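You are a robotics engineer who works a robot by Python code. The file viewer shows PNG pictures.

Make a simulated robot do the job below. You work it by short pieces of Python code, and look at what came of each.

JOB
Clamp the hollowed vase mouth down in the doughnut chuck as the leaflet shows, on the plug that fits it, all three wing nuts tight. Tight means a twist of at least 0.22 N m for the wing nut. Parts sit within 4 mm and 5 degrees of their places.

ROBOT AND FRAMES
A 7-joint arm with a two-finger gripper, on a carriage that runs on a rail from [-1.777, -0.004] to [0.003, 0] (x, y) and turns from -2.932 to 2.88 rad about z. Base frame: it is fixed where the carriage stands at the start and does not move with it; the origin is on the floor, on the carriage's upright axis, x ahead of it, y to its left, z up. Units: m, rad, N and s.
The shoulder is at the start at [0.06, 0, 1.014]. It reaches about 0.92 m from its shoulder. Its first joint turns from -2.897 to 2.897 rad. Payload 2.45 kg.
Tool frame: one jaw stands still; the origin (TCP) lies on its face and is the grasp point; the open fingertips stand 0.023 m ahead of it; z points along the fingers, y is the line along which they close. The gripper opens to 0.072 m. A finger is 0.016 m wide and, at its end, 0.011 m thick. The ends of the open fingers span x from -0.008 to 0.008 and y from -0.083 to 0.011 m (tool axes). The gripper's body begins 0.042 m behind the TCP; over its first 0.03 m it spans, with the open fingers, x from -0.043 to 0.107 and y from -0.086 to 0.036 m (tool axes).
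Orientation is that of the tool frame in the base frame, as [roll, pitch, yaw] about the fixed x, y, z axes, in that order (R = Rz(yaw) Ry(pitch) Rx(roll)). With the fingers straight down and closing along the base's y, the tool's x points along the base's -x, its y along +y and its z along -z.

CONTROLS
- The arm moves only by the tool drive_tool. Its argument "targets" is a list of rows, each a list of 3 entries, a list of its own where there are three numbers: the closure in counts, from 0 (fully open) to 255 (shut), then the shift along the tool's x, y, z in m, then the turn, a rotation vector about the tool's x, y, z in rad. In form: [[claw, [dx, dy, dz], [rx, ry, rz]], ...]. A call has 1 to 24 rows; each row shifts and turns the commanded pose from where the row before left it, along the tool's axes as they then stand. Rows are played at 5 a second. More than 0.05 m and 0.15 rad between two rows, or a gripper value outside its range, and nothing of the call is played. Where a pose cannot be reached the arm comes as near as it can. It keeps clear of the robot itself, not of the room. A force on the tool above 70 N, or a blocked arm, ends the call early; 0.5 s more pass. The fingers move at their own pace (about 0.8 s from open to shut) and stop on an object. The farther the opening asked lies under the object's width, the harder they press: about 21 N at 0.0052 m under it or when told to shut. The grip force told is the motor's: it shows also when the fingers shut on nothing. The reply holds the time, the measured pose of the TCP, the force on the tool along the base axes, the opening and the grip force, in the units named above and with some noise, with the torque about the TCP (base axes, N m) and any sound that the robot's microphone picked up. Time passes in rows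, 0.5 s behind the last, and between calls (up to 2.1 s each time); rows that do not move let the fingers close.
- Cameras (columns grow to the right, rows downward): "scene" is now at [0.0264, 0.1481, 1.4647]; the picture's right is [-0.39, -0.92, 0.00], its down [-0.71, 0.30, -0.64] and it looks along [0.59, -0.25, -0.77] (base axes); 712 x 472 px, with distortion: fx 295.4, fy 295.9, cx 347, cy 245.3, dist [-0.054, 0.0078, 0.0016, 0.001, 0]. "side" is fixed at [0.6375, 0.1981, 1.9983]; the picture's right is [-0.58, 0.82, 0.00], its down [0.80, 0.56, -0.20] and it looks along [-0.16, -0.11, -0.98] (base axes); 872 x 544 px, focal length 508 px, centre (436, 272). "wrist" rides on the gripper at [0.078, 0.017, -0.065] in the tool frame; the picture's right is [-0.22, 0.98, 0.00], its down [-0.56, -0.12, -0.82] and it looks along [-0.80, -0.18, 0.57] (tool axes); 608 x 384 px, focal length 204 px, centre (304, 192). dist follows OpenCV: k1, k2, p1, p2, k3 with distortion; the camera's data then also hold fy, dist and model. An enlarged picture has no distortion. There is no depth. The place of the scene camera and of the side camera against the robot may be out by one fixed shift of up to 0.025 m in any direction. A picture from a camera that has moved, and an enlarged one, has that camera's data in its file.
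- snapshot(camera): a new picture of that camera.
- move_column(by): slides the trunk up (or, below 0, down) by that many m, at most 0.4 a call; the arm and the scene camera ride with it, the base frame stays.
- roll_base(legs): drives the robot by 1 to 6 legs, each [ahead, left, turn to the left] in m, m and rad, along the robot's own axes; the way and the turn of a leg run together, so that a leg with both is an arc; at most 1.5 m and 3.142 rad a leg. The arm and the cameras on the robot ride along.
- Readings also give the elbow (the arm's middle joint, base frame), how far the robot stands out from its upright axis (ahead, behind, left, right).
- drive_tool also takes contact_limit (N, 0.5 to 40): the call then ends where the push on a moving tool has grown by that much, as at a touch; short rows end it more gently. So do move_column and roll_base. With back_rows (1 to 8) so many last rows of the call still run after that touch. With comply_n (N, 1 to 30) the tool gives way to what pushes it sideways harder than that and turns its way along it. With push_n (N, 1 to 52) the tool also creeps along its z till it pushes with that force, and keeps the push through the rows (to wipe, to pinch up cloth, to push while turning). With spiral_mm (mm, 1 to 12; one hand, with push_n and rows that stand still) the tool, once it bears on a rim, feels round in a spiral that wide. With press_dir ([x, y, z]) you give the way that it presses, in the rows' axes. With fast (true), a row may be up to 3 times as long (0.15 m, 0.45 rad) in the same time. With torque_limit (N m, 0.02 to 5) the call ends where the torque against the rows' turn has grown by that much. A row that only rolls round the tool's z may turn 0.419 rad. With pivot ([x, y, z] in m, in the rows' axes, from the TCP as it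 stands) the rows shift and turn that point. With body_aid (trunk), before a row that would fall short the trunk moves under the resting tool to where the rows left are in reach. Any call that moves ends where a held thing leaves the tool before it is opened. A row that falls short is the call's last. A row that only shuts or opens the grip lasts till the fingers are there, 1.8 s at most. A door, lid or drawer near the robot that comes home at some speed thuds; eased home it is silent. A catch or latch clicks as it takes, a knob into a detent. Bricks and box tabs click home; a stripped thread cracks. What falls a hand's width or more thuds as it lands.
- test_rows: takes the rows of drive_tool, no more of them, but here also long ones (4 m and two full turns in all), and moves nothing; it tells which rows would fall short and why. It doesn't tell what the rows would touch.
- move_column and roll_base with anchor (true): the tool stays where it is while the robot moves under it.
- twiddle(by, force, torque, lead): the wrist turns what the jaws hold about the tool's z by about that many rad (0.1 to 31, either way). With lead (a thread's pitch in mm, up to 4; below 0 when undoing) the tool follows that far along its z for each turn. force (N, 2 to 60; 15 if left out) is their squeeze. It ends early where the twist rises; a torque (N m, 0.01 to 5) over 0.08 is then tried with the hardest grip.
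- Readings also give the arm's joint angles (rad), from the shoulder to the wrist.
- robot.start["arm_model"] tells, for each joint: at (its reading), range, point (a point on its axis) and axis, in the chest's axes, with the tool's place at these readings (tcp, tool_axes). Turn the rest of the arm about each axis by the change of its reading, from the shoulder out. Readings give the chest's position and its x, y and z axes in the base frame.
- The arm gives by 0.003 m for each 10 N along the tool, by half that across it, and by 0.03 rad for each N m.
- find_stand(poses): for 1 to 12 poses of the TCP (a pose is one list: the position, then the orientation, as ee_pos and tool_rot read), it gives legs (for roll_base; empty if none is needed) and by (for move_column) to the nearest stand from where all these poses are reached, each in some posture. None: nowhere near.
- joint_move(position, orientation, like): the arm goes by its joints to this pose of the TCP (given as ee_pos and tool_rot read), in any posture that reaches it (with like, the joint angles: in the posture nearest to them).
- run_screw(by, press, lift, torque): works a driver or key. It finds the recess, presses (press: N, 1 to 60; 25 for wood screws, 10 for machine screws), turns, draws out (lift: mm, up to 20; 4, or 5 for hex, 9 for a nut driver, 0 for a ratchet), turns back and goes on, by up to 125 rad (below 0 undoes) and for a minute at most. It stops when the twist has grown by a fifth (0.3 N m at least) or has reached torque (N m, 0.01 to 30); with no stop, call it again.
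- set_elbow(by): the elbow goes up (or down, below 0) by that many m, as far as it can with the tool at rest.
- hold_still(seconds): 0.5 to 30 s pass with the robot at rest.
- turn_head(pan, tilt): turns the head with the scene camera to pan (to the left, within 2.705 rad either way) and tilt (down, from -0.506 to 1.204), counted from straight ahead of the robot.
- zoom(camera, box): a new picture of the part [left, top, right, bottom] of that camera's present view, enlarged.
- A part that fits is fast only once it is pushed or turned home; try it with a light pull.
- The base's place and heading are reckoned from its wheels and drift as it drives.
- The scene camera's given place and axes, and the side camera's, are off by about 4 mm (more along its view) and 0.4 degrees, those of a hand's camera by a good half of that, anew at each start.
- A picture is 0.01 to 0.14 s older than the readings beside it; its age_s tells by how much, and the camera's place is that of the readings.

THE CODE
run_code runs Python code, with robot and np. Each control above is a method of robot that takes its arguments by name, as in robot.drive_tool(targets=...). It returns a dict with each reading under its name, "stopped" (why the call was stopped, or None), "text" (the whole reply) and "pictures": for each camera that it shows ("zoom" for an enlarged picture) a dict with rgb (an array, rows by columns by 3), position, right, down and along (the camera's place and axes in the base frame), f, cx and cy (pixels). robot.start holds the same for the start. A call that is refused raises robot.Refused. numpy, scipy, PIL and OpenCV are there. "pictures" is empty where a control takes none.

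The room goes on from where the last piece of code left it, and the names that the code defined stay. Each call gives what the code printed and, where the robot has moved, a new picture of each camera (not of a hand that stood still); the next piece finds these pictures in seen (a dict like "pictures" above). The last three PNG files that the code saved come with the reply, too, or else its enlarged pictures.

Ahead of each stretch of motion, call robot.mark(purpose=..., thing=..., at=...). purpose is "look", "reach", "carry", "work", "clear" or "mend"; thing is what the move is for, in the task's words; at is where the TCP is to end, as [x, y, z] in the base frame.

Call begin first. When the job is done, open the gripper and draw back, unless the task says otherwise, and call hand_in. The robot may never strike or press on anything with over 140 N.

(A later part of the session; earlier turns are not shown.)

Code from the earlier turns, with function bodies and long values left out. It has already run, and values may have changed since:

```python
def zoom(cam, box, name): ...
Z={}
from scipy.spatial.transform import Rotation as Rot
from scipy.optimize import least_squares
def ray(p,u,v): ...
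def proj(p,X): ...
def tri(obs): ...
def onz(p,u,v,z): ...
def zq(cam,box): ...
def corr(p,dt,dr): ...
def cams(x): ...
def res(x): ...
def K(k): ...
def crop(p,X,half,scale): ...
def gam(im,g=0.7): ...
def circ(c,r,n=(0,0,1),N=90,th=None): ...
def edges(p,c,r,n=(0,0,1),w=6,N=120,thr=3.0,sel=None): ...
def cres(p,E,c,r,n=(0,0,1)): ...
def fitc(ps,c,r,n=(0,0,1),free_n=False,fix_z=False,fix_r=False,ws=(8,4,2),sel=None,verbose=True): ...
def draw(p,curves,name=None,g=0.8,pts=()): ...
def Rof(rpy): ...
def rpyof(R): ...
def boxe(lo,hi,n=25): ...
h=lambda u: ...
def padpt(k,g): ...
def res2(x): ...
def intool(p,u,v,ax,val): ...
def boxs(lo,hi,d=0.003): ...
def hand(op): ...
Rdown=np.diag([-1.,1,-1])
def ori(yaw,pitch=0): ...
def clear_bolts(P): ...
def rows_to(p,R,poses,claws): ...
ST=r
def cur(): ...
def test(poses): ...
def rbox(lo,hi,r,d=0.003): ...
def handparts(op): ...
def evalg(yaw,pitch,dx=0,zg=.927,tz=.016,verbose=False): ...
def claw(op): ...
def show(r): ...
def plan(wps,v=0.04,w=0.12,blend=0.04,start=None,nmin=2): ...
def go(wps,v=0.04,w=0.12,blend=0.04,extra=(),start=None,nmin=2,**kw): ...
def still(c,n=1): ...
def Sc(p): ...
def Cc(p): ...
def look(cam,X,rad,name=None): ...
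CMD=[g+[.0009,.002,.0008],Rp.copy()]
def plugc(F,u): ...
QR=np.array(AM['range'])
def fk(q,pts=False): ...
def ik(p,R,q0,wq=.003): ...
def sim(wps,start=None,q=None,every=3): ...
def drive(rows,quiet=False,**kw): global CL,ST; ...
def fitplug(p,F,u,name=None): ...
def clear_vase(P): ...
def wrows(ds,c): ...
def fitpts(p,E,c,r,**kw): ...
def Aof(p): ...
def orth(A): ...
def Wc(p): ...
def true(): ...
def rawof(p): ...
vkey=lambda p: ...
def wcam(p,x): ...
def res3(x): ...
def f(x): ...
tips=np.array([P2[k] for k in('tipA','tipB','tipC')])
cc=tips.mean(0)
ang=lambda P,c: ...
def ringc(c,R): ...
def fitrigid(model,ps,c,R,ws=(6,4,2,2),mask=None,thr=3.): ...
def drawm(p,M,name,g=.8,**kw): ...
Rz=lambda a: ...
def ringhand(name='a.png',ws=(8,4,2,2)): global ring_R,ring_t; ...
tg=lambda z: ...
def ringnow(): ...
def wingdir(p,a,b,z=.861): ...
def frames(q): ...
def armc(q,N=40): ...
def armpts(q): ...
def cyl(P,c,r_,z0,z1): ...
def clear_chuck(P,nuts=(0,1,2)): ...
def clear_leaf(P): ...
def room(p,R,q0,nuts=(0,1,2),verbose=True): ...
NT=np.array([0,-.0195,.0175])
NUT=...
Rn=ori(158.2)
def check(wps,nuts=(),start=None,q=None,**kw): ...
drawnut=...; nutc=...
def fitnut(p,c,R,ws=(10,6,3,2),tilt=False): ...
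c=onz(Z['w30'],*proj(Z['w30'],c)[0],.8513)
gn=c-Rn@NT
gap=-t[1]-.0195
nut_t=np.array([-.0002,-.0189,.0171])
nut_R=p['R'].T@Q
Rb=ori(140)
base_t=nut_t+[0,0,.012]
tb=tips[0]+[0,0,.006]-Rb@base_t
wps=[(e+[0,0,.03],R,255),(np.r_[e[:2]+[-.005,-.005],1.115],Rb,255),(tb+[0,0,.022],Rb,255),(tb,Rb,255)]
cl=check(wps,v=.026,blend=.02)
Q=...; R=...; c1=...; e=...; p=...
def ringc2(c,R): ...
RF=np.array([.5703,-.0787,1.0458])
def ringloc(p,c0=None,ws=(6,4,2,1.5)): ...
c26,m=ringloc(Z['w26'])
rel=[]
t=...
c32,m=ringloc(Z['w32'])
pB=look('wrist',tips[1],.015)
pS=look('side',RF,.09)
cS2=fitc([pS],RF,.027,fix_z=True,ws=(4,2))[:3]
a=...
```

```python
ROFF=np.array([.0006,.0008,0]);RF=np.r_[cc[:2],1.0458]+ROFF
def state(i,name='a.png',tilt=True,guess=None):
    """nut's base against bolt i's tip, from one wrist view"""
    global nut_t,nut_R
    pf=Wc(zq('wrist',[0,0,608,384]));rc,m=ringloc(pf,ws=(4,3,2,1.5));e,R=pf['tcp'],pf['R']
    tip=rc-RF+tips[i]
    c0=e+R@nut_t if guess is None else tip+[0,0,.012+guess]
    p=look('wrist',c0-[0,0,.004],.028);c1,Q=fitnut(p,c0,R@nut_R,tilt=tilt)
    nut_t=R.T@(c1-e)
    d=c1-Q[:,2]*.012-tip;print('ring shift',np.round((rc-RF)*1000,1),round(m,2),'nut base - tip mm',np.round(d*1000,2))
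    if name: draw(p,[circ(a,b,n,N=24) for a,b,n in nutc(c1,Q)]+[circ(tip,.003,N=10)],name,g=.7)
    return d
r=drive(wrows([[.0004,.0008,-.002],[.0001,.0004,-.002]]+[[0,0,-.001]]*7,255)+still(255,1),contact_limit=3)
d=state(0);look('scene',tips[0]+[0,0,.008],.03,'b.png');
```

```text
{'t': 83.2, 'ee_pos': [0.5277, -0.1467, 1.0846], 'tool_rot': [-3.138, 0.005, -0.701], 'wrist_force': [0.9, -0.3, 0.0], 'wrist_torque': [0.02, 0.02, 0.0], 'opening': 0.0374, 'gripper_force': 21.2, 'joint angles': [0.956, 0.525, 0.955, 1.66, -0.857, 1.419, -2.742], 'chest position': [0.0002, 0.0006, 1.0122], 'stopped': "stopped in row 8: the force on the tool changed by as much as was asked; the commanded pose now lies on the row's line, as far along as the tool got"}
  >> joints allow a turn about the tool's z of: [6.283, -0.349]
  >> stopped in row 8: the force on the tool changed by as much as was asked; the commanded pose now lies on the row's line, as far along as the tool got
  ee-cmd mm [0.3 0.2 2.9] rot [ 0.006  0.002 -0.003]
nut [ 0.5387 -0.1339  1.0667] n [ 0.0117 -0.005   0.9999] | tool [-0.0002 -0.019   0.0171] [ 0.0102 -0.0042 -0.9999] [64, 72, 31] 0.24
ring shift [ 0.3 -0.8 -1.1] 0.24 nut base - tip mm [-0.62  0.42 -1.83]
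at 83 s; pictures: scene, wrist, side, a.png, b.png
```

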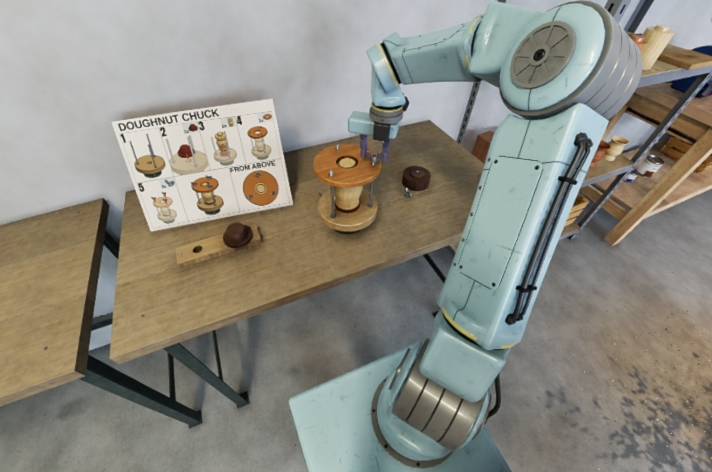

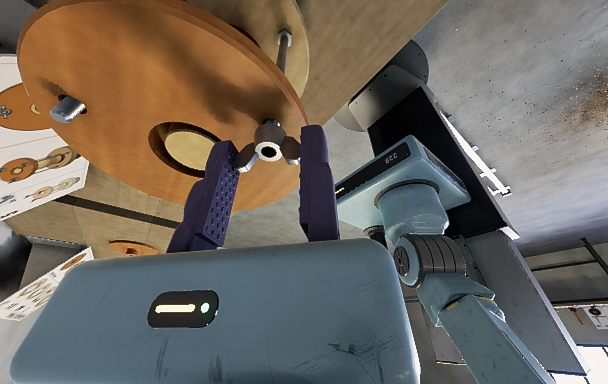

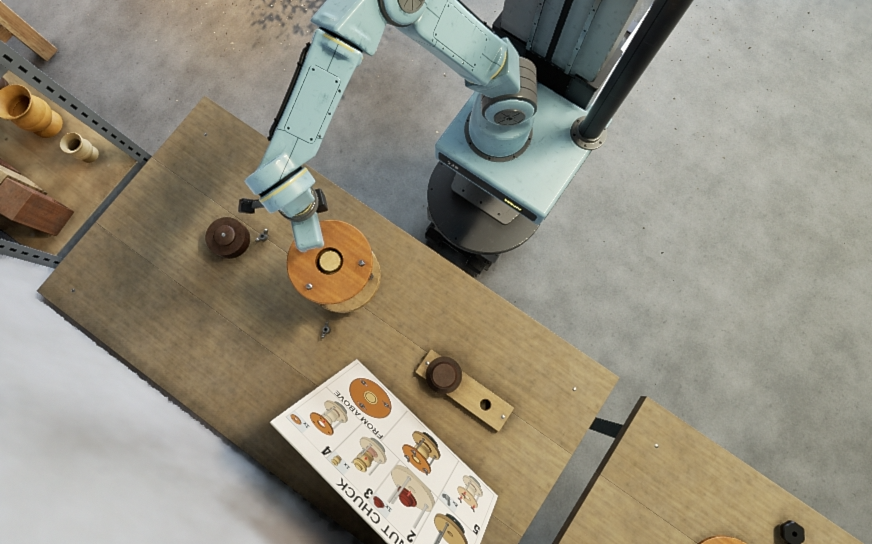

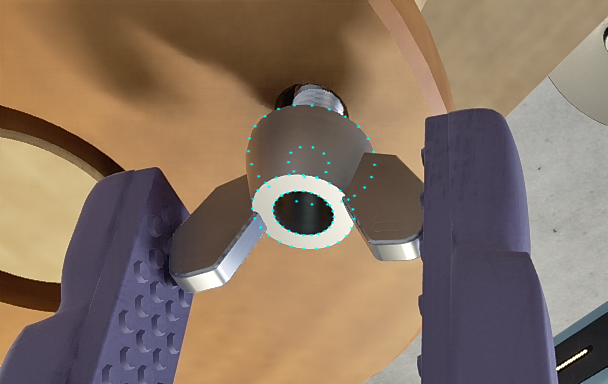

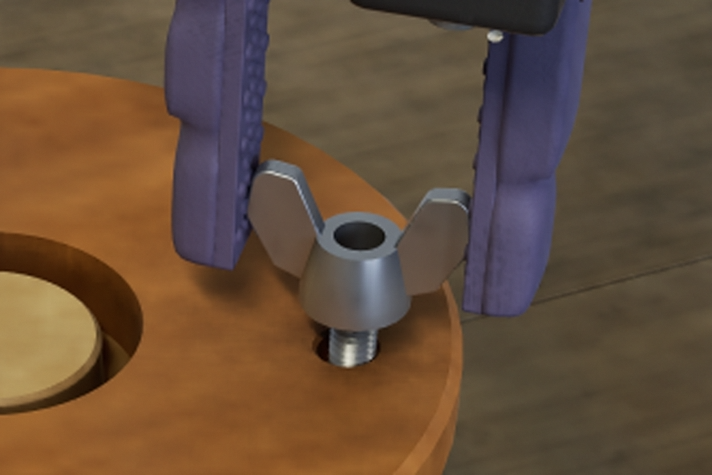

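```python
PV=[-.0002,-.019,.029]
robot.mark(purpose='work',thing='first wing nut',at=(CMD[0]-[0,0,.01]).tolist())
try:
    r=drive([[255,[0,0,0],[0,0,np.pi/8]]]*8+still(255,1),pivot=PV,push_n=3,torque_limit=.2)
    d=state(0);look('scene',tips[0]+[0,0,.008],.03,'b.png')
except robot.Refused as ex: print('refused',ex)
```

```text
refused row 1 steps farther than a row can; nothing moved
at 83 s; pictures: scene, wrist, side
```

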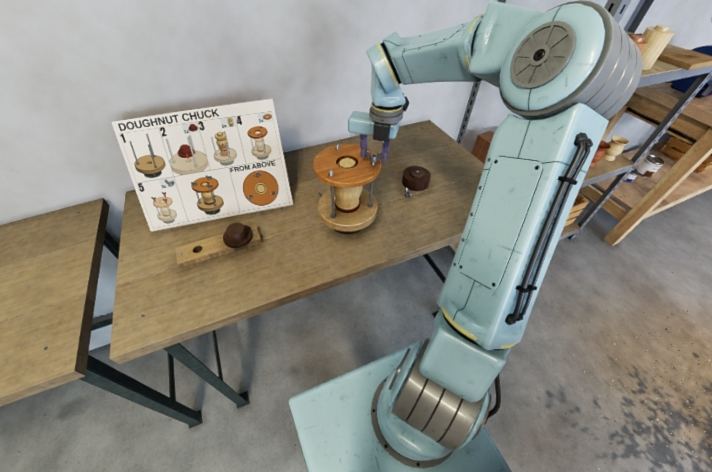

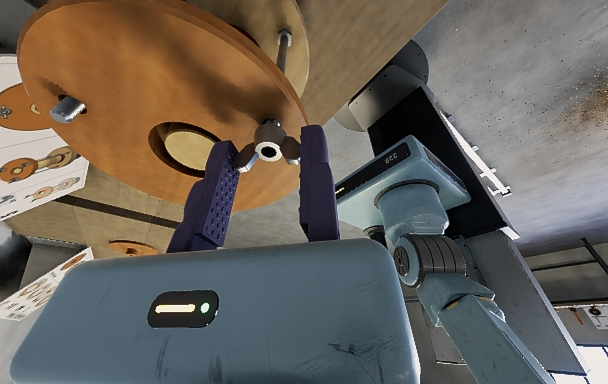

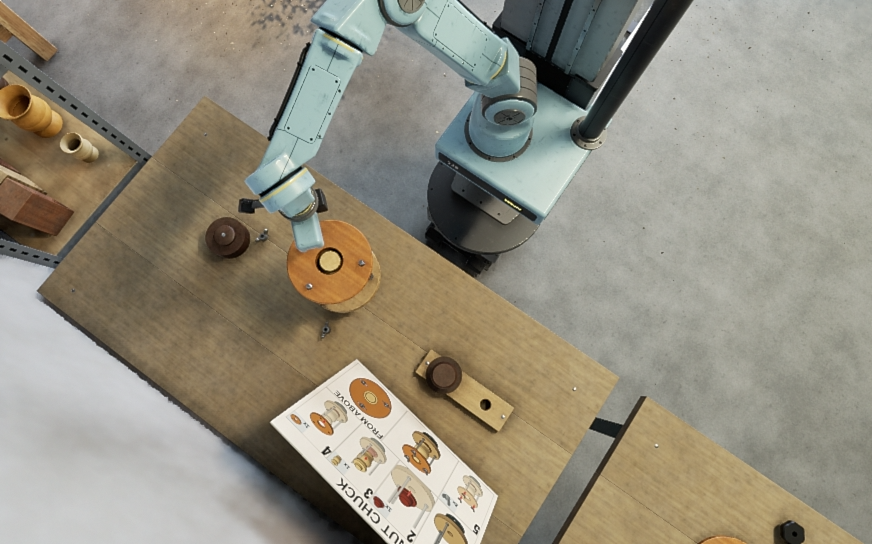

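```python
r=drive([[255,[0,0,0],[0,0,np.pi/22]]]*22+still(255,2),pivot=PV,push_n=3,torque_limit=.2)
d=state(0);look('scene',tips[0]+[0,0,.008],.03,'b.png');
```

```text
{'t': 89.3, 'ee_pos': [0.5517, -0.1193, 1.0798], 'tool_rot': [3.14, 0.004, 2.44], 'wrist_force': [2.5, -3.4, 1.4], 'mean force': [3.04, -2.67, 2.01], 'wrist_torque': [-0.06, -0.06, 0.14], 'opening': 0.0374, 'gripper_force': 21.2, 'joint angles': [0.421, 0.421, 0.26, 1.618, -0.487, 1.312, 0.202], 'chest position': [0.0003, 0.0004, 1.0122], 'stopped': None}
  >> joints allow a turn about the tool's z of: [4.887, -3.491]
  ee-cmd mm [-0.2 -1.9 -4.9] rot [-0.007 -0.006 -0.001]
nut [ 0.5395 -0.1337  1.0617] n [-0.0007  0.005   1.    ] | tool [ 0.     -0.0189  0.0167] [-0.0018  0.0048 -1.    ] [62, 70, 31] 0.24
ring shift [ 0.8 -0.4 -1.1] 0.24 nut base - tip mm [-0.13  0.16 -6.83]
at 89 s; pictures: scene, wrist, side, a.png, b.png
```

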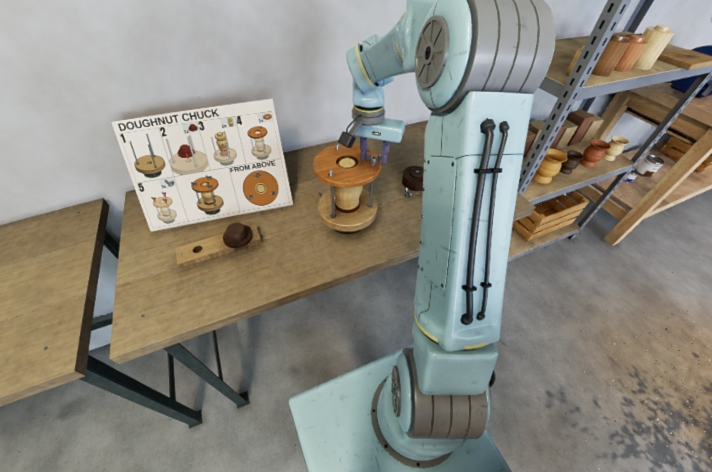

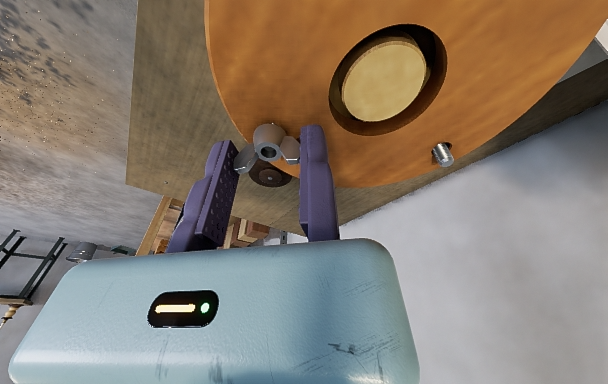

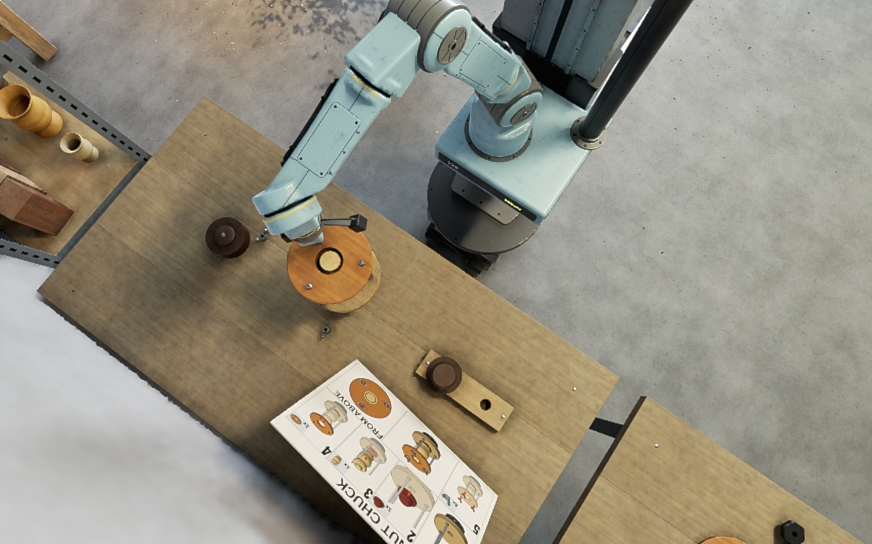

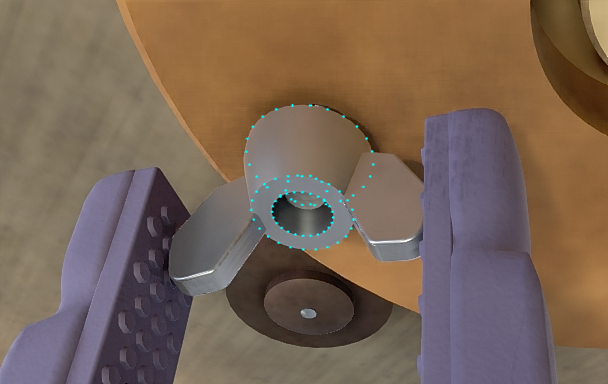

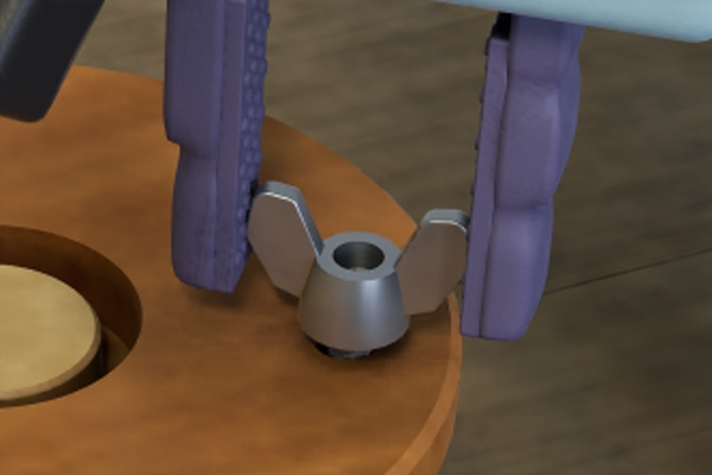

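```python
def axtorque(r):
    e,R=cur();F=np.array(r.get('mean force',r['wrist_force']));return r['wrist_torque'][2]-np.cross(R@PV,F)[2]
def turnrows(a,n,c=255,dw=(0,0,0),dz=0.,ease=False):
    """n rows turning by a about the pivot, with a shift dw (base axes) in the first rows and dz along the tool in all"""
    sp=np.ones(n)
    if ease: sp[0]=sp[-1]=.5
    sp/=sp.sum();R=CMD[1].copy();rows=[];m=min(3,n)
    for i,s_ in enumerate(sp):
        d=np.array([0,0,dz*s_])+(R.T@np.array(dw,float)/m if i<m else 0)
        rows.append([int(round(c)),d.tolist(),[0,0,float(a*s_)]]);R=R@Rot.from_rotvec([0,0,a*s_]).as_matrix()
    return rows
CMD[0][2]=cur()[0][2]-.0006
r=drive(turnrows(2.44,17,dw=(.0003,-.0004,0))+still(255,2),pivot=PV,push_n=3,torque_limit=.2)
print(axtorque(r));d=state(0);look('scene',tips[0]+[0,0,.008],.03,'b.png');
```

```text
{'t': 93.3, 'ee_pos': [0.5405, -0.1519, 1.0785], 'tool_rot': [3.138, 0.003, 0.003], 'wrist_force': [-0.3, -1.4, 2.2], 'mean force': [0.29, -1.19, 2.28], 'wrist_torque': [-0.02, 0.0, 0.03], 'opening': 0.0374, 'gripper_force': 21.0, 'joint angles': [0.066, 0.426, -0.332, 1.621, -0.225, 1.323, 2.334], 'chest position': [0.0001, 0.0005, 1.0122], 'stopped': None}
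  >> joints allow a turn about the tool's z of: [2.443, -5.934]
  ee-cmd mm [ 0.2 -0.4 -0.5] rot [-0.01   0.001  0.002]
0.03507024799302079
nut [ 0.5397 -0.1349  1.0604] n [ 0.0054 -0.0017  1.    ] | tool [-0.0001 -0.019   0.0166] [ 0.0016  0.0037 -1.    ] [59, 67, 31] 0.24
ring shift [ 1.  -1.1 -1.7] 0.24 nut base - tip mm [-0.2  -0.35 -7.62]
at 93 s; pictures: scene, wrist, side, a.png, b.png
```

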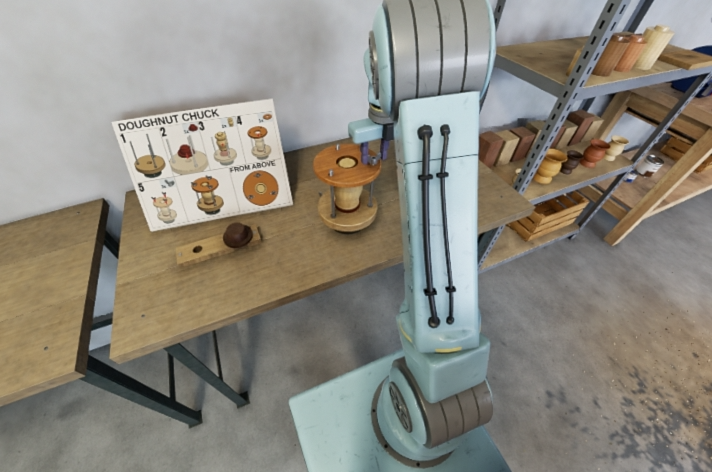

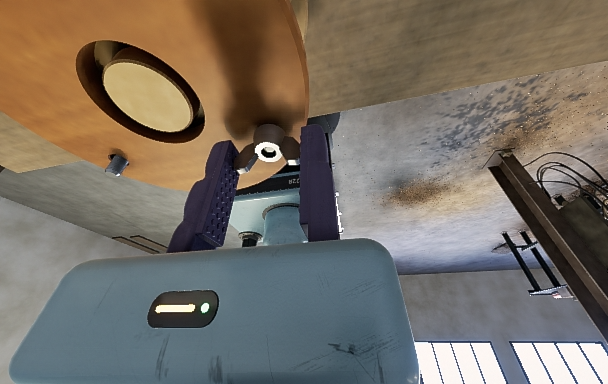

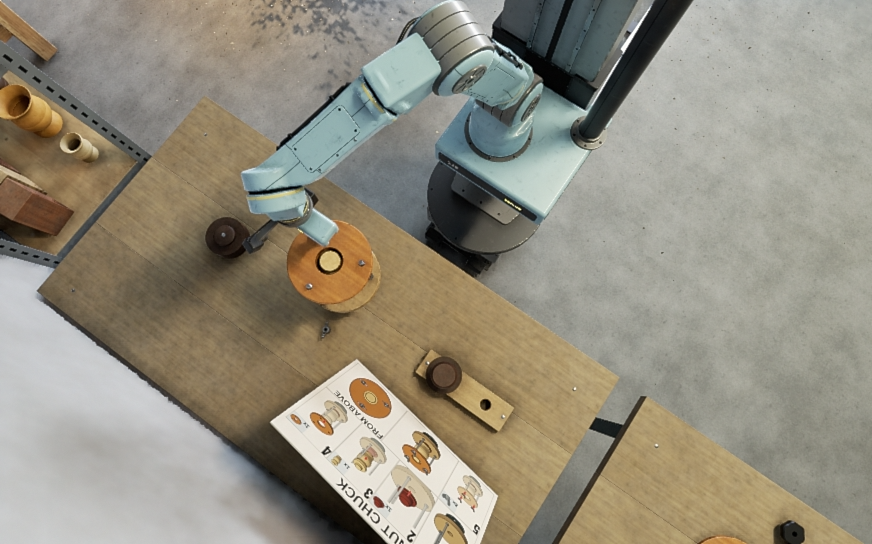

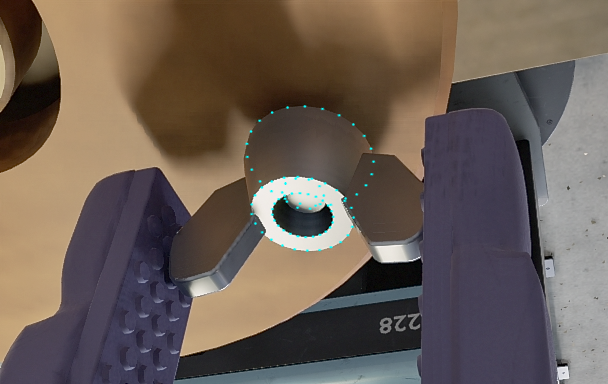

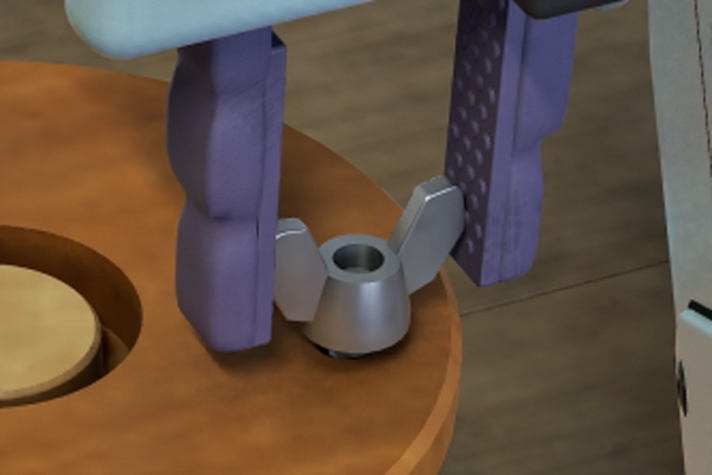

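```python
r=drive(turnrows(.785,6,dz=.00015),pivot=PV,torque_limit=.2,quiet=True);print(r['stopped'],r['wrist_force'])
def windback(a=2*np.pi,gap=.0055,dz=0.):
    p,R=CMD;c=p+R@PV;co=claw(.0505);poses=[]
    off=np.array(PV)-[0,gap,0]
    poses.append((c-R@off,R))
    n=int(np.ceil(a/.42))+1;sp=np.ones(n);sp[0]=sp[-1]=.5;th=np.cumsum(sp)/sp.sum()*a
    for t in th: Rr=R@Rot.from_rotvec([0,0,-t]).as_matrix();poses.append((c-Rr@off+[0,0,dz*t/a],Rr))
    rows=still(co)+rows_to(p,R,poses,[co]*len(poses))
    return drive(rows,fast=True,quiet=True)
r=windback(dz=.0005);show(r)
def wingyaw(p,c,Q): pass
nut_t=nut_t-[0,.0055,0];d=state(0,tilt=False,guess=-.0078)
e,R=true();p=look('wrist',e+R@nut_t,.028);drawnut(p,e+R@nut_t,R@nut_R,'a.png');print(nut_t)
```

```text
None [2.6, -1.7, -0.8]
{'t': 99.4, 'ee_pos': [0.5224, -0.1497, 1.0767], 'tool_rot': [-3.141, -0.001, -0.781], 'wrist_force': [-0.7, -0.2, 0.9], 'wrist_torque': [-0.01, 0.02, -0.02], 'opening': 0.0511, 'gripper_force': 0.0, 'joint angles': [0.838, 0.452, 0.733, 1.691, -0.702, 1.328, -2.745], 'chest position': [0.0002, 0.0006, 1.0118], 'stopped': None}
  >> joints allow a turn about the tool's z of: [6.283, -0.524]
nut [ 0.5393 -0.1344  1.0606] n [ 0.0124 -0.0039  0.9999] | tool [ 0.0006 -0.024   0.0154] [ 0.0121 -0.0059 -0.9999] [61, 72, 31] 0.24
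ring shift [ 0.7 -0.6 -1.3] 0.25 nut base - tip mm [-0.47 -0.23 -7.74]
[ 0.0006 -0.024   0.0154]
at 99 s; pictures: scene, wrist, side, a.png
```

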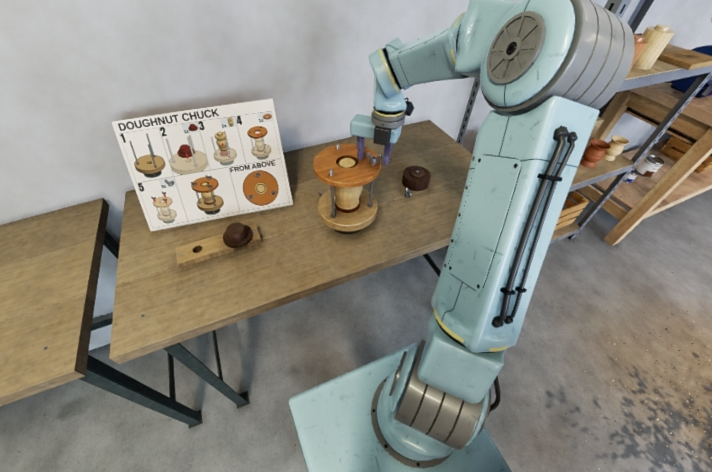

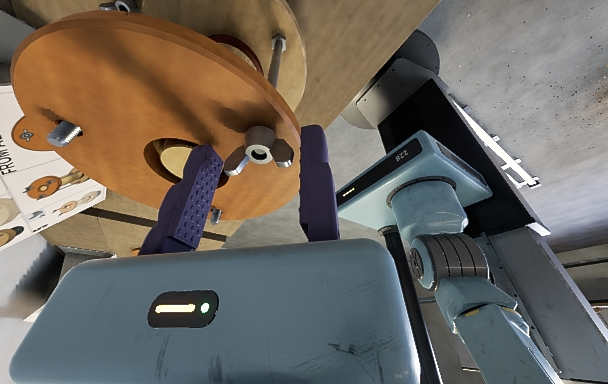

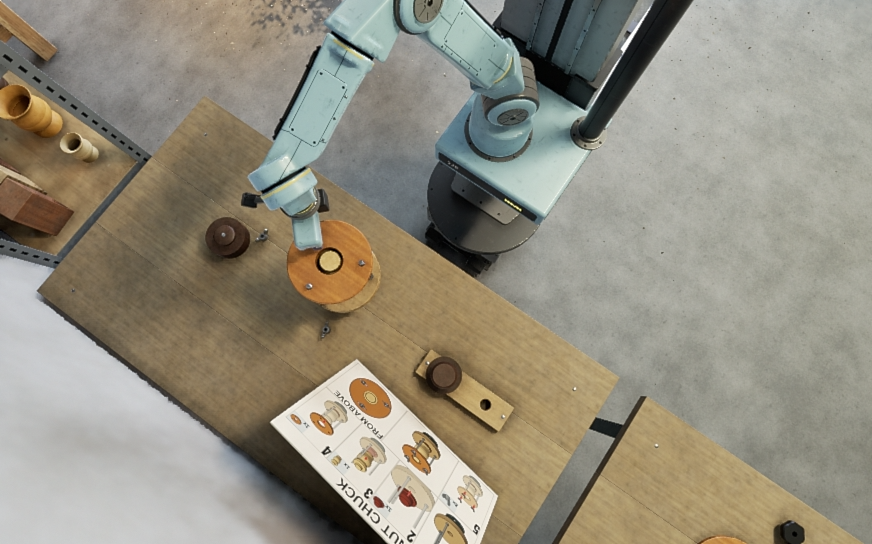

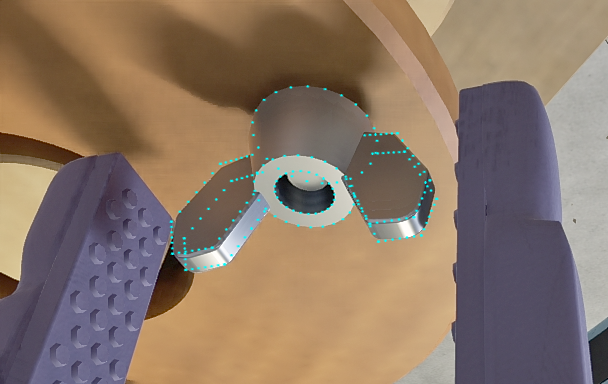

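```python
nut_R=Rdown.T@Rz(90)
def regrip():
    d=[nut_t[0]-PV[0],nut_t[1]+.0193,nut_t[2]-.0172]
    d=[.7*d[0],d[1],.7*d[2]]
    return drive([[int(claw(.043)),d,[0,0,0]]]+still(255),quiet=True)
def brief(r): print('t',r['t'],'stop',r['stopped'],'F',r.get('mean force',r['wrist_force']),'axis torque',round(axtorque(r),3),'open',r['opening'],'yaw',round(np.degrees(r['tool_rot'][2])-180),[l for l in r['text'].split('\n') if 'sound' in l.lower() or 'heard' in l.lower()])
r=regrip();brief(r)
r=drive(turnrows(2*np.pi,24,dz=.00125,ease=True),pivot=PV,fast=True,torque_limit=.25);brief(r)
nut_t=np.array([-.0002,-.019,.017]);d=state(0);look('scene',tips[0]+[0,0,.008],.03,'b.png');
```

```text
t 100.1 stop None F [-1.8, 2.9, -0.4] axis torque -0.063 open 0.0378 yaw -224 []
{'t': 106.3, 'ee_pos': [0.5265, -0.1461, 1.0763], 'tool_rot': [-3.14, 0.001, -0.783], 'wrist_force': [-0.9, 0.1, -0.5], 'wrist_torque': [-0.01, -0.01, 0.04], 'opening': 0.0378, 'gripper_force': 21.3, 'joint angles': [-0.195, 0.45, -0.696, 1.684, -0.056, 1.323, 2.962], 'chest position': [0.0002, 0.0006, 1.0126], 'stopped': None}
  >> joints allow a turn about the tool's z of: [1.745, -6.283]
  ee-cmd mm [-0.1  0.9 -3.1] rot [-0.004 -0.002  0.001]
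t 106.3 stop None F [-0.9, 0.1, -0.5] axis torque 0.026 open 0.0378 yaw -225 []
nut [ 0.5381 -0.1351  1.0601] n [ 0.001  -0.0039  1.    ] | tool [ 0.0005 -0.019   0.016 ] [ 0.0031  0.0003 -1.    ] [65, 72, 30] 0.22
ring shift [-0.3 -1.7 -0.3] 0.24 nut base - tip mm [-0.48  0.07 -9.31]
at 106 s; pictures: scene, wrist, side, a.png, b.png
```

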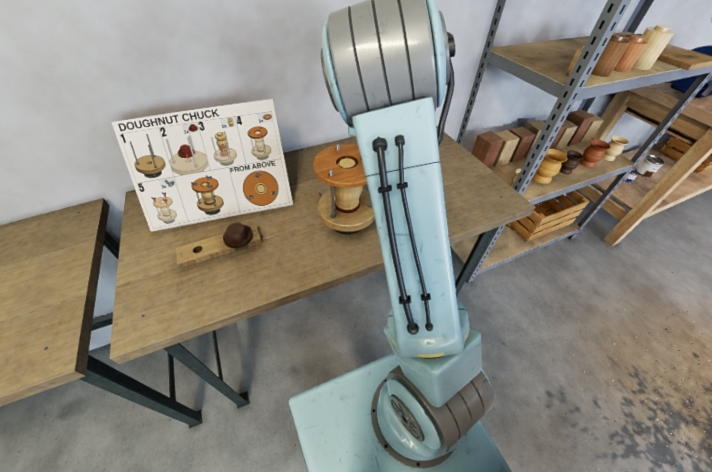

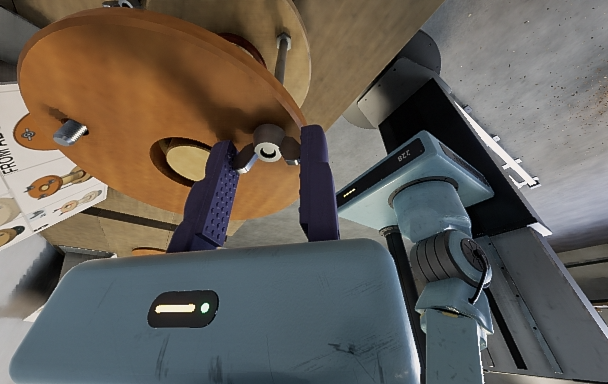

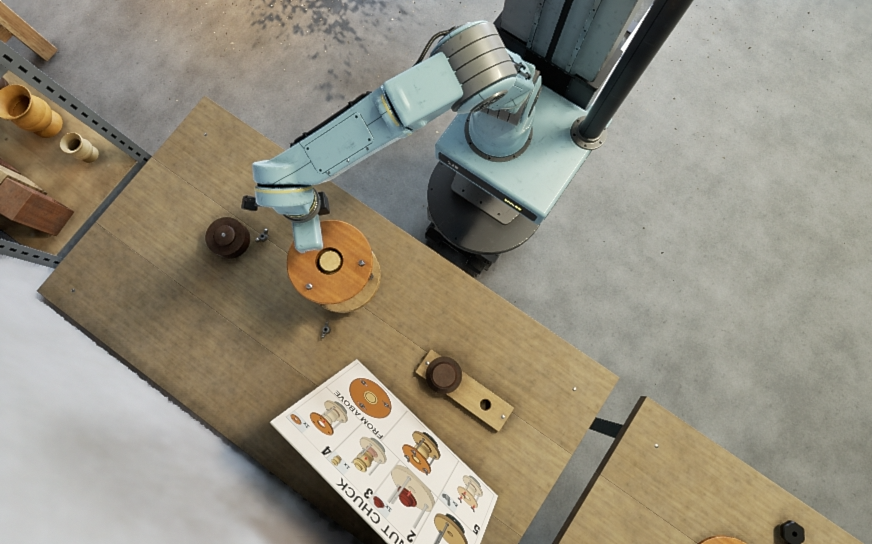

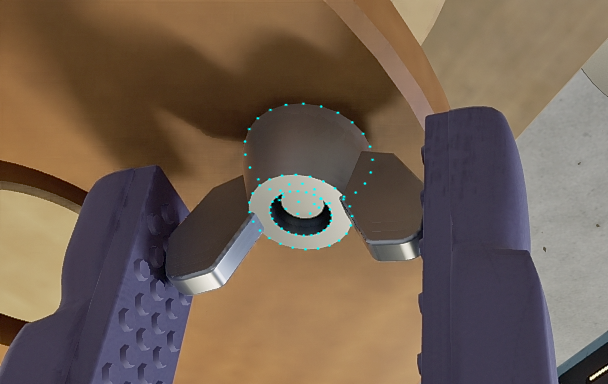

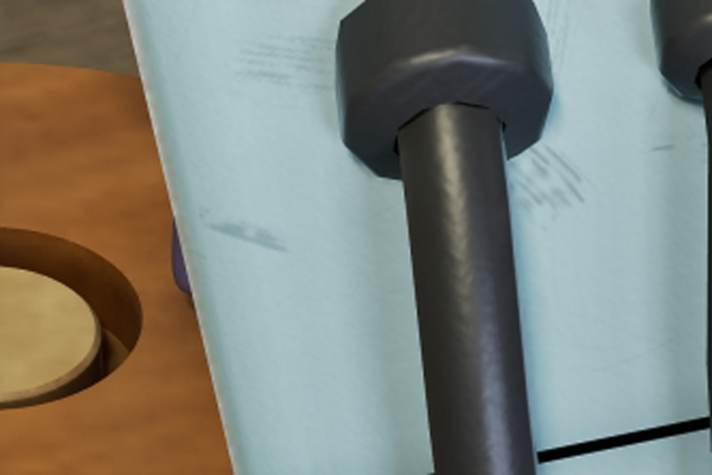

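```python
CMD[0][2]=cur()[0][2]
def stroke(i,a=2*np.pi,back=2*np.pi,pitch=.00135):
    global nut_t
    r=windback(back,dz=max(0,.0172-nut_t[2]));assert not r['stopped'],r['stopped']
    nut_t=np.array([0,-.0245,.017]);state(i,None,tilt=False)
    assert abs(nut_t[0])<.003 and abs(nut_t[1]+.0245)<.003,nut_t
    r=regrip();brief(r);assert abs(r['opening']-.0376)<.0015
    nut_t=np.array([-.0002,-.019,.017])
    if a:
        r=drive(turnrows(a,int(np.ceil(a/(2*np.pi)*23))+1,dz=pitch*a/2/np.pi,ease=True),pivot=PV,fast=True,torque_limit=.25,quiet=True);brief(r)
        return state(i)
d=stroke(0)
```

```text
nut [ 0.5397 -0.1323  1.0603] n [ 0.0007 -0.0012  1.    ] | tool [ 0.0005 -0.0247  0.0171] [ 0.  0. -1.] [61, 72, 31] 0.24
ring shift [ 1.3  1.2 -0.2] 0.26 nut base - tip mm [-0.53 -0.06 -9.19]
t 111.3 stop None F [0.3, -1.2, 0.4] axis torque -0.03 open 0.0376 yaw -225 []
t 116.5 stop None F [2.3, 1.0, 3.8] axis torque 0.018 open 0.0376 yaw -225 []
nut [ 0.5393 -0.1351  1.0582] n [ 0.0017 -0.0019  1.    ] | tool [-0.0006 -0.019   0.0178] [ 0.006  -0.0052 -1.    ] [61, 72, 31] 0.21
ring shift [ 1.1 -1.6 -1.2] 0.25 nut base - tip mm [ -0.68   0.01 -10.26]
at 116 s; pictures: scene, wrist, side, a.png
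```

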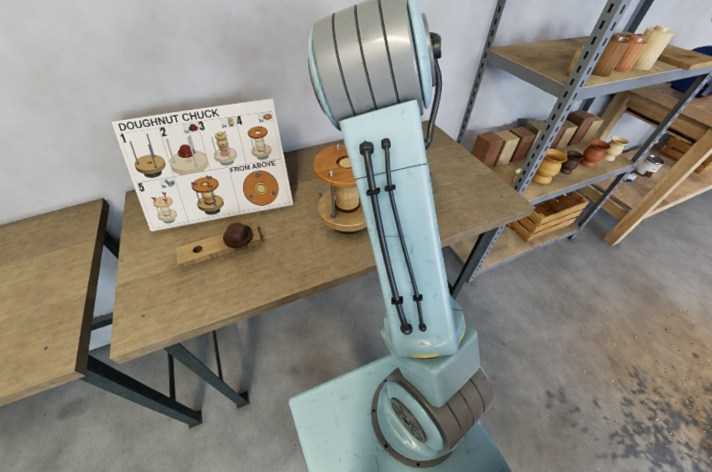

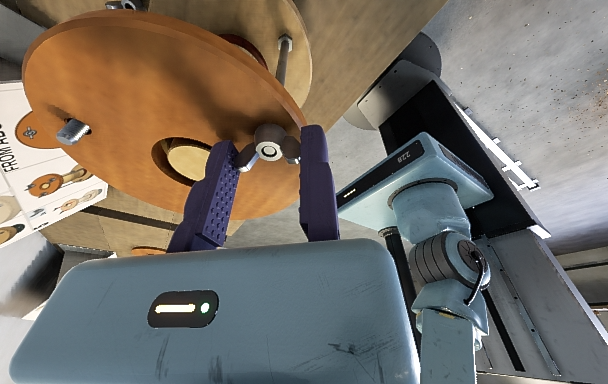

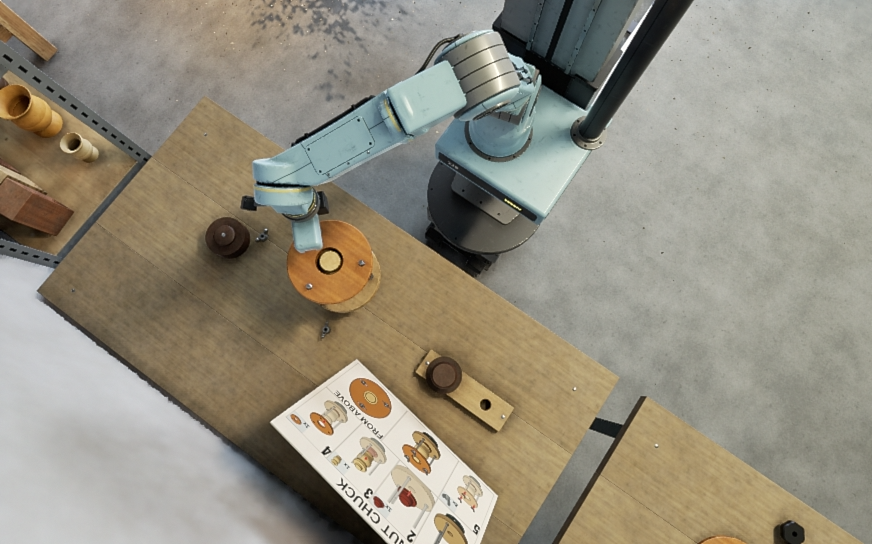

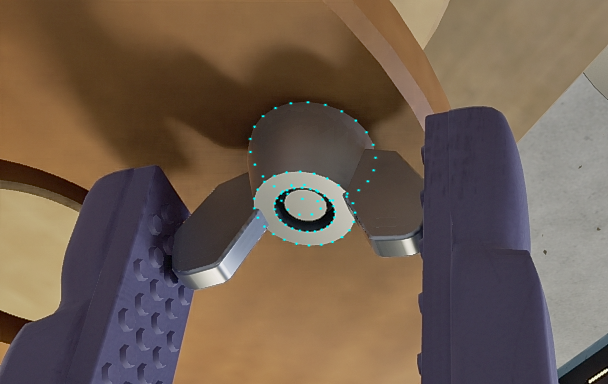

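```python
d=stroke(0,pitch=.00125)
pf=Wc(zq('wrist',[0,0,400,252]));c,Q=fitrigid(ringc2,[pf],ringloc(pf)[0],np.eye(3),ws=(3,2,2))
q0=np.array(ST['joint angles'])
for op in(.046,.05):
  HN={k:v for k,v in handparts(op).items() if k!='link'}
  for y in(-94.8,85.2):
    for dx in(0,.003,-.003):
        R=ori(y);qq=np.array([.63,.98,.27,1.25,-.58,1.11,1.04 if y<0 else -2.06]);print(op,y,dx,end=' ');room(NUT[2][0]-R@(NT+[dx,-.002,0]),R,qq)
```

```text
nut [ 0.5386 -0.1338  1.0572] n [-0.     -0.0031  1.    ] | tool [-0.0019 -0.0258  0.0176] [-0.  0. -1.] [63, 72, 30] 0.24
ring shift [-0.1 -0.1 -2. ] 0.25 nut base - tip mm [ -0.24  -0.21 -10.38]
t 122.4 stop None F [0.1, -1.9, 0.9] axis torque 0.007 open 0.0375 yaw -225 []
t 128.0 stop None F [0.6, -2.7, 2.5] axis torque -0.005 open 0.0375 yaw -225 []
nut [ 0.5386 -0.1345  1.0577] n [ 0.0028 -0.004   1.    ] | tool [-0.0001 -0.0189  0.0161] [ 0.0072 -0.0054 -1.    ] [62, 72, 31] 0.22
ring shift [ 0.7 -1.2 -0.3] 0.24 nut base - tip mm [ -0.99   0.19 -11.6 ]
fit [ 0.5708 -0.0801  1.0457] rpy deg [ -0.1   -0.03 102.87] [[137, 58]] med 0.25
0.046 -94.8 0 [ 0.61  0.98  0.23  1.24 -0.54  1.12  1.01] 0.0 {} leaf 253 ped 3 camz 0.921
0.046 -94.8 0.003 [ 0.62  0.98  0.23  1.23 -0.54  1.12  1.  ] 0.0 {} leaf 256 ped 1 camz 0.921
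0.046 -94.8 -0.003 [ 0.61  0.98  0.23  1.24 -0.54  1.11  1.02] 0.0 {} leaf 250 ped 6 camz 0.921
0.046 85.2 0 [ 0.67  0.89  0.25  1.44 -0.52  0.99 -2.08] 0.0 {} leaf 327 ped 2 camz 0.921
0.046 85.2 0.003 [ 0.66  0.89  0.25  1.45 -0.52  0.98 -2.08] 0.0 {} leaf 324 ped 5 camz 0.921
0.046 85.2 -0.003 [ 0.67  0.89  0.25  1.43 -0.52  0.99 -2.09] 0.0 {} leaf 330 ped 0 camz 0.921
0.05 -94.8 0 [ 0.61  0.98  0.23  1.24 -0.54  1.12  1.01] 0.0 {} leaf 253 ped 3 camz 0.921
0.05 -94.8 0.003 [ 0.62  0.98  0.23  1.23 -0.54  1.12  1.  ] 0.0 {} leaf 256 ped 1 camz 0.921
0.05 -94.8 -0.003 [ 0.61  0.98  0.23  1.24 -0.54  1.11  1.02] 0.0 {} leaf 250 ped 6 camz 0.921
0.05 85.2 0 [ 0.67  0.89  0.25  1.44 -0.52  0.99 -2.08] 0.0 {} leaf 327 ped 1 camz 0.921
0.05 85.2 0.003 [ 0.66  0.89  0.25  1.45 -0.52  0.98 -2.08] 0.0 {} leaf 324 ped 4 camz 0.921
0.05 85.2 -0.003 [ 0.67  0.89  0.25  1.43 -0.52  0.99 -2.09] 0.0 {} leaf 330 ped 0 camz 0.921
at 128 s; pictures: scene, wrist, side, a.png
```

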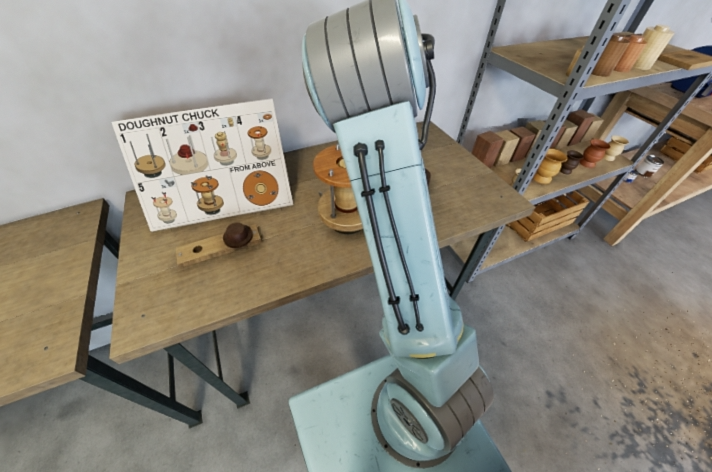

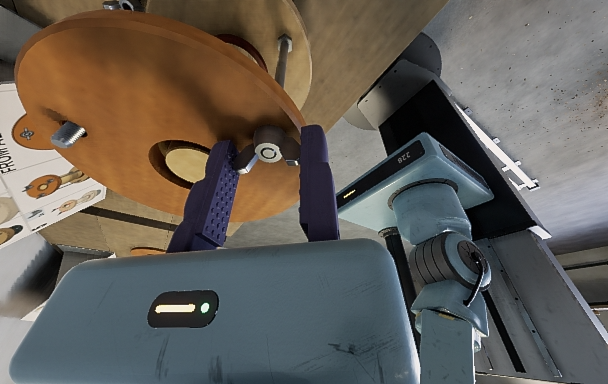

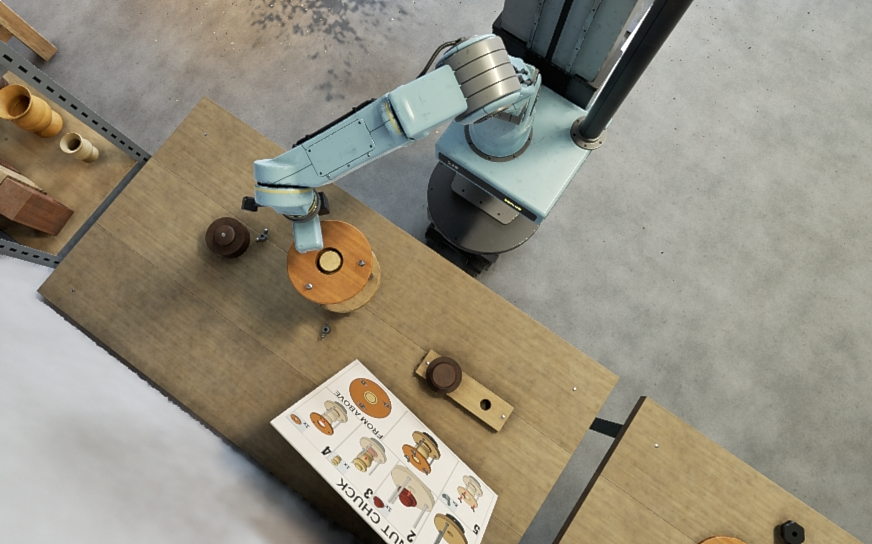

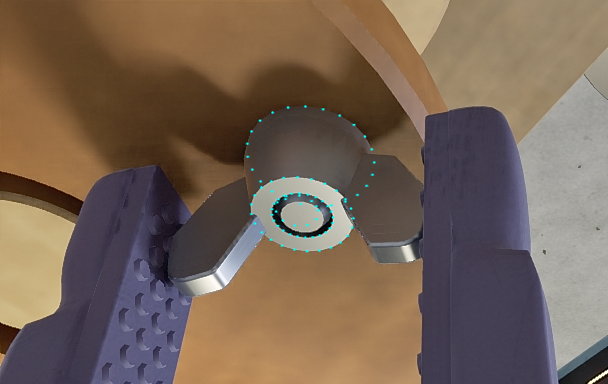

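```python
def ikq3(p,R,q0,q3):
    def f(q):
        a,b=fk(q);return np.r_[a-p,.3*Rot.from_matrix(b@R.T).as_rotvec(),.001*(q-q0),.1*(q[2]-q3)]
    s=least_squares(f,np.clip(q0,QR[:,0]+1e-3,QR[:,1]-1e-3),bounds=(QR[:,0],QR[:,1]));return s.x,np.linalg.norm(s.fun[:6])
def roomq(q,p,R,nuts,verbose=True):
    parts=dict(armpts(q));parts.update({k:v@R.T+p for k,v in HN.items()})
    ch={k:clear_chuck(P,nuts) for k,P in parts.items()};A=np.vstack(list(parts.values()))
    if verbose: print(np.round(q,2),{k:int(v*1000) for k,v in ch.items() if v<.045},'leaf',int(clear_leaf(A)*1000),'camz',parts['cam'][:,2].min().round(3))
    return min(min(ch.values()),clear_leaf(A))
HN={k:v for k,v in handparts(.014).items() if k!='link'}
d3=np.array([np.cos(np.radians(20.9)),np.sin(np.radians(20.9)),0])
wing3=NUT[3][0]+d3*.0175+[0,0,.003]
for nuts in((0,1),(0,2)):
 for pitch in(0,-6,-12):
  for q3 in(0,-.3,-.7,-1.1):
    R=ori(-159.1,pitch);p=wing3-R@[0,-.002,.016];q,er=ikq3(p,R,np.array([-.2,1,q3,1.1,0,1.3,2.2]),q3);print(nuts,pitch,q3,round(er,4),end=' ');roomq(q,p,R,nuts)
```

```text
(0, 1) 0 0 0.0 [ 0.07  0.98 -0.    1.19 -0.31  1.13  2.4 ] {'house': 7, 'fore': 0, 'link': 16, 'body': 37, 'block': 19, 'fl': 42} leaf 37 camz 0.923
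(0, 1) 0 -0.3 0.0 [-0.08  1.   -0.3   1.19 -0.02  1.16  2.21] {'house': 6, 'fore': 2, 'link': 16, 'body': 37, 'block': 19, 'fl': 42} leaf 37 camz 0.923
(0, 1) 0 -0.7 0.0 [-0.26  1.09 -0.7   1.19  0.34  1.29  1.94] {'house': 7, 'fore': 2, 'link': 16, 'body': 37, 'block': 19, 'fl': 42} leaf 37 camz 0.923
(0, 1) 0 -1.1 0.0 [-0.39  1.25 -1.1   1.19  0.63  1.53  1.69] {'house': 9, 'fore': 0, 'link': 16, 'body': 37, 'block': 19, 'fl': 42} leaf 37 camz 0.923
(0, 1) -6 0 0.0 [ 0.06  1.04 -0.    1.07 -0.42  1.33  2.37] {'house': 27, 'fore': 8, 'link': 34, 'body': 43, 'block': 28} leaf 30 camz 0.911
(0, 1) -6 -0.3 0.0 [-0.08  1.06 -0.3   1.07 -0.14  1.35  2.2 ] {'house': 26, 'fore': 9, 'link': 34, 'body': 43, 'block': 28} leaf 30 camz 0.911
(0, 1) -6 -0.7 0.0 [-0.24  1.14 -0.7   1.07  0.2   1.45  1.96] {'house': 27, 'fore': 10, 'link': 34, 'body': 43, 'block': 28} leaf 30 camz 0.911
(0, 1) -6 -1.1 0.0 [-0.36  1.28 -1.1   1.07  0.49  1.66  1.72] {'house': 28, 'fore': 8, 'link': 34, 'body': 43, 'block': 28} leaf 30 camz 0.911
(0, 1) -12 0 0.0 [ 0.04  1.1  -0.    0.94 -0.54  1.54  2.31] {'fore': 10, 'block': 36} leaf 24 camz 0.899
(0, 1) -12 -0.3 0.0 [-0.08  1.12 -0.3   0.94 -0.27  1.55  2.17] {'fore': 13, 'block': 36} leaf 24 camz 0.899
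(0, 1) -12 -0.7 0.0 [-0.22  1.19 -0.7   0.94  0.06  1.63  1.96] {'fore': 14, 'block': 36} leaf 24 camz 0.899
(0, 1) -12 -1.1 0.0 [-0.33  1.32 -1.1   0.94  0.35  1.81  1.73] {'fore': 13, 'block': 36} leaf 24 camz 0.899
(0, 2) 0 0 0.0 [ 0.07  0.98 -0.    1.19 -0.31  1.13  2.4 ] {'house': 7, 'fore': 0, 'link': 16, 'body': 37, 'block': 19, 'fl': 42} leaf 37 camz 0.923
(0, 2) 0 -0.3 0.0 [-0.08  1.   -0.3   1.19 -0.02  1.16  2.21] {'house': 6, 'fore': 0, 'link': 16, 'body': 37, 'block': 19, 'fl': 42} leaf 37 camz 0.923
(0, 2) 0 -0.7 0.0 [-0.26  1.09 -0.7   1.19  0.34  1.29  1.94] {'house': 7, 'fore': 2, 'link': 16, 'body': 37, 'block': 19, 'fl': 42} leaf 37 camz 0.923
(0, 2) 0 -1.1 0.0 [-0.39  1.25 -1.1   1.19  0.63  1.53  1.69] {'house': 9, 'fore': 0, 'link': 16, 'body': 37, 'block': 19, 'fl': 42} leaf 37 camz 0.923
(0, 2) -6 0 0.0 [ 0.06  1.04 -0.    1.07 -0.42  1.33  2.37] {'house': 27, 'fore': 1, 'link': 34, 'body': 43, 'block': 28} leaf 30 camz 0.911
(0, 2) -6 -0.3 0.0 [-0.08  1.06 -0.3   1.07 -0.14  1.35  2.2 ] {'house': 26, 'fore': 9, 'link': 34, 'body': 43, 'block': 28} leaf 30 camz 0.911
(0, 2) -6 -0.7 0.0 [-0.24  1.14 -0.7   1.07  0.2   1.45  1.96] {'house': 27, 'fore': 10, 'link': 34, 'body': 43, 'block': 28} leaf 30 camz 0.911
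(0, 2) -6 -1.1 0.0 [-0.36  1.28 -1.1   1.07  0.49  1.66  1.72] {'house': 28, 'fore': 8, 'link': 34, 'body': 43, 'block': 28} leaf 30 camz 0.911
(0, 2) -12 0 0.0 [ 0.04  1.1  -0.    0.94 -0.54  1.54  2.31] {'fore': 6, 'block': 36} leaf 24 camz 0.899
(0, 2) -12 -0.3 0.0 [-0.08  1.12 -0.3   0.94 -0.27  1.55  2.17] {'fore': 13, 'block': 36} leaf 24 camz 0.899
(0, 2) -12 -0.7 0.0 [-0.22  1.19 -0.7   0.94  0.06  1.63  1.96] {'fore': 14, 'block': 36} leaf 24 camz 0.899
(0, 2) -12 -1.1 0.0 [-0.33  1.32 -1.1   0.94  0.35  1.81  1.73] {'fore': 13, 'block': 36} leaf 24 camz 0.899
at 128 s; pictures: none, as the robot has not moved
```

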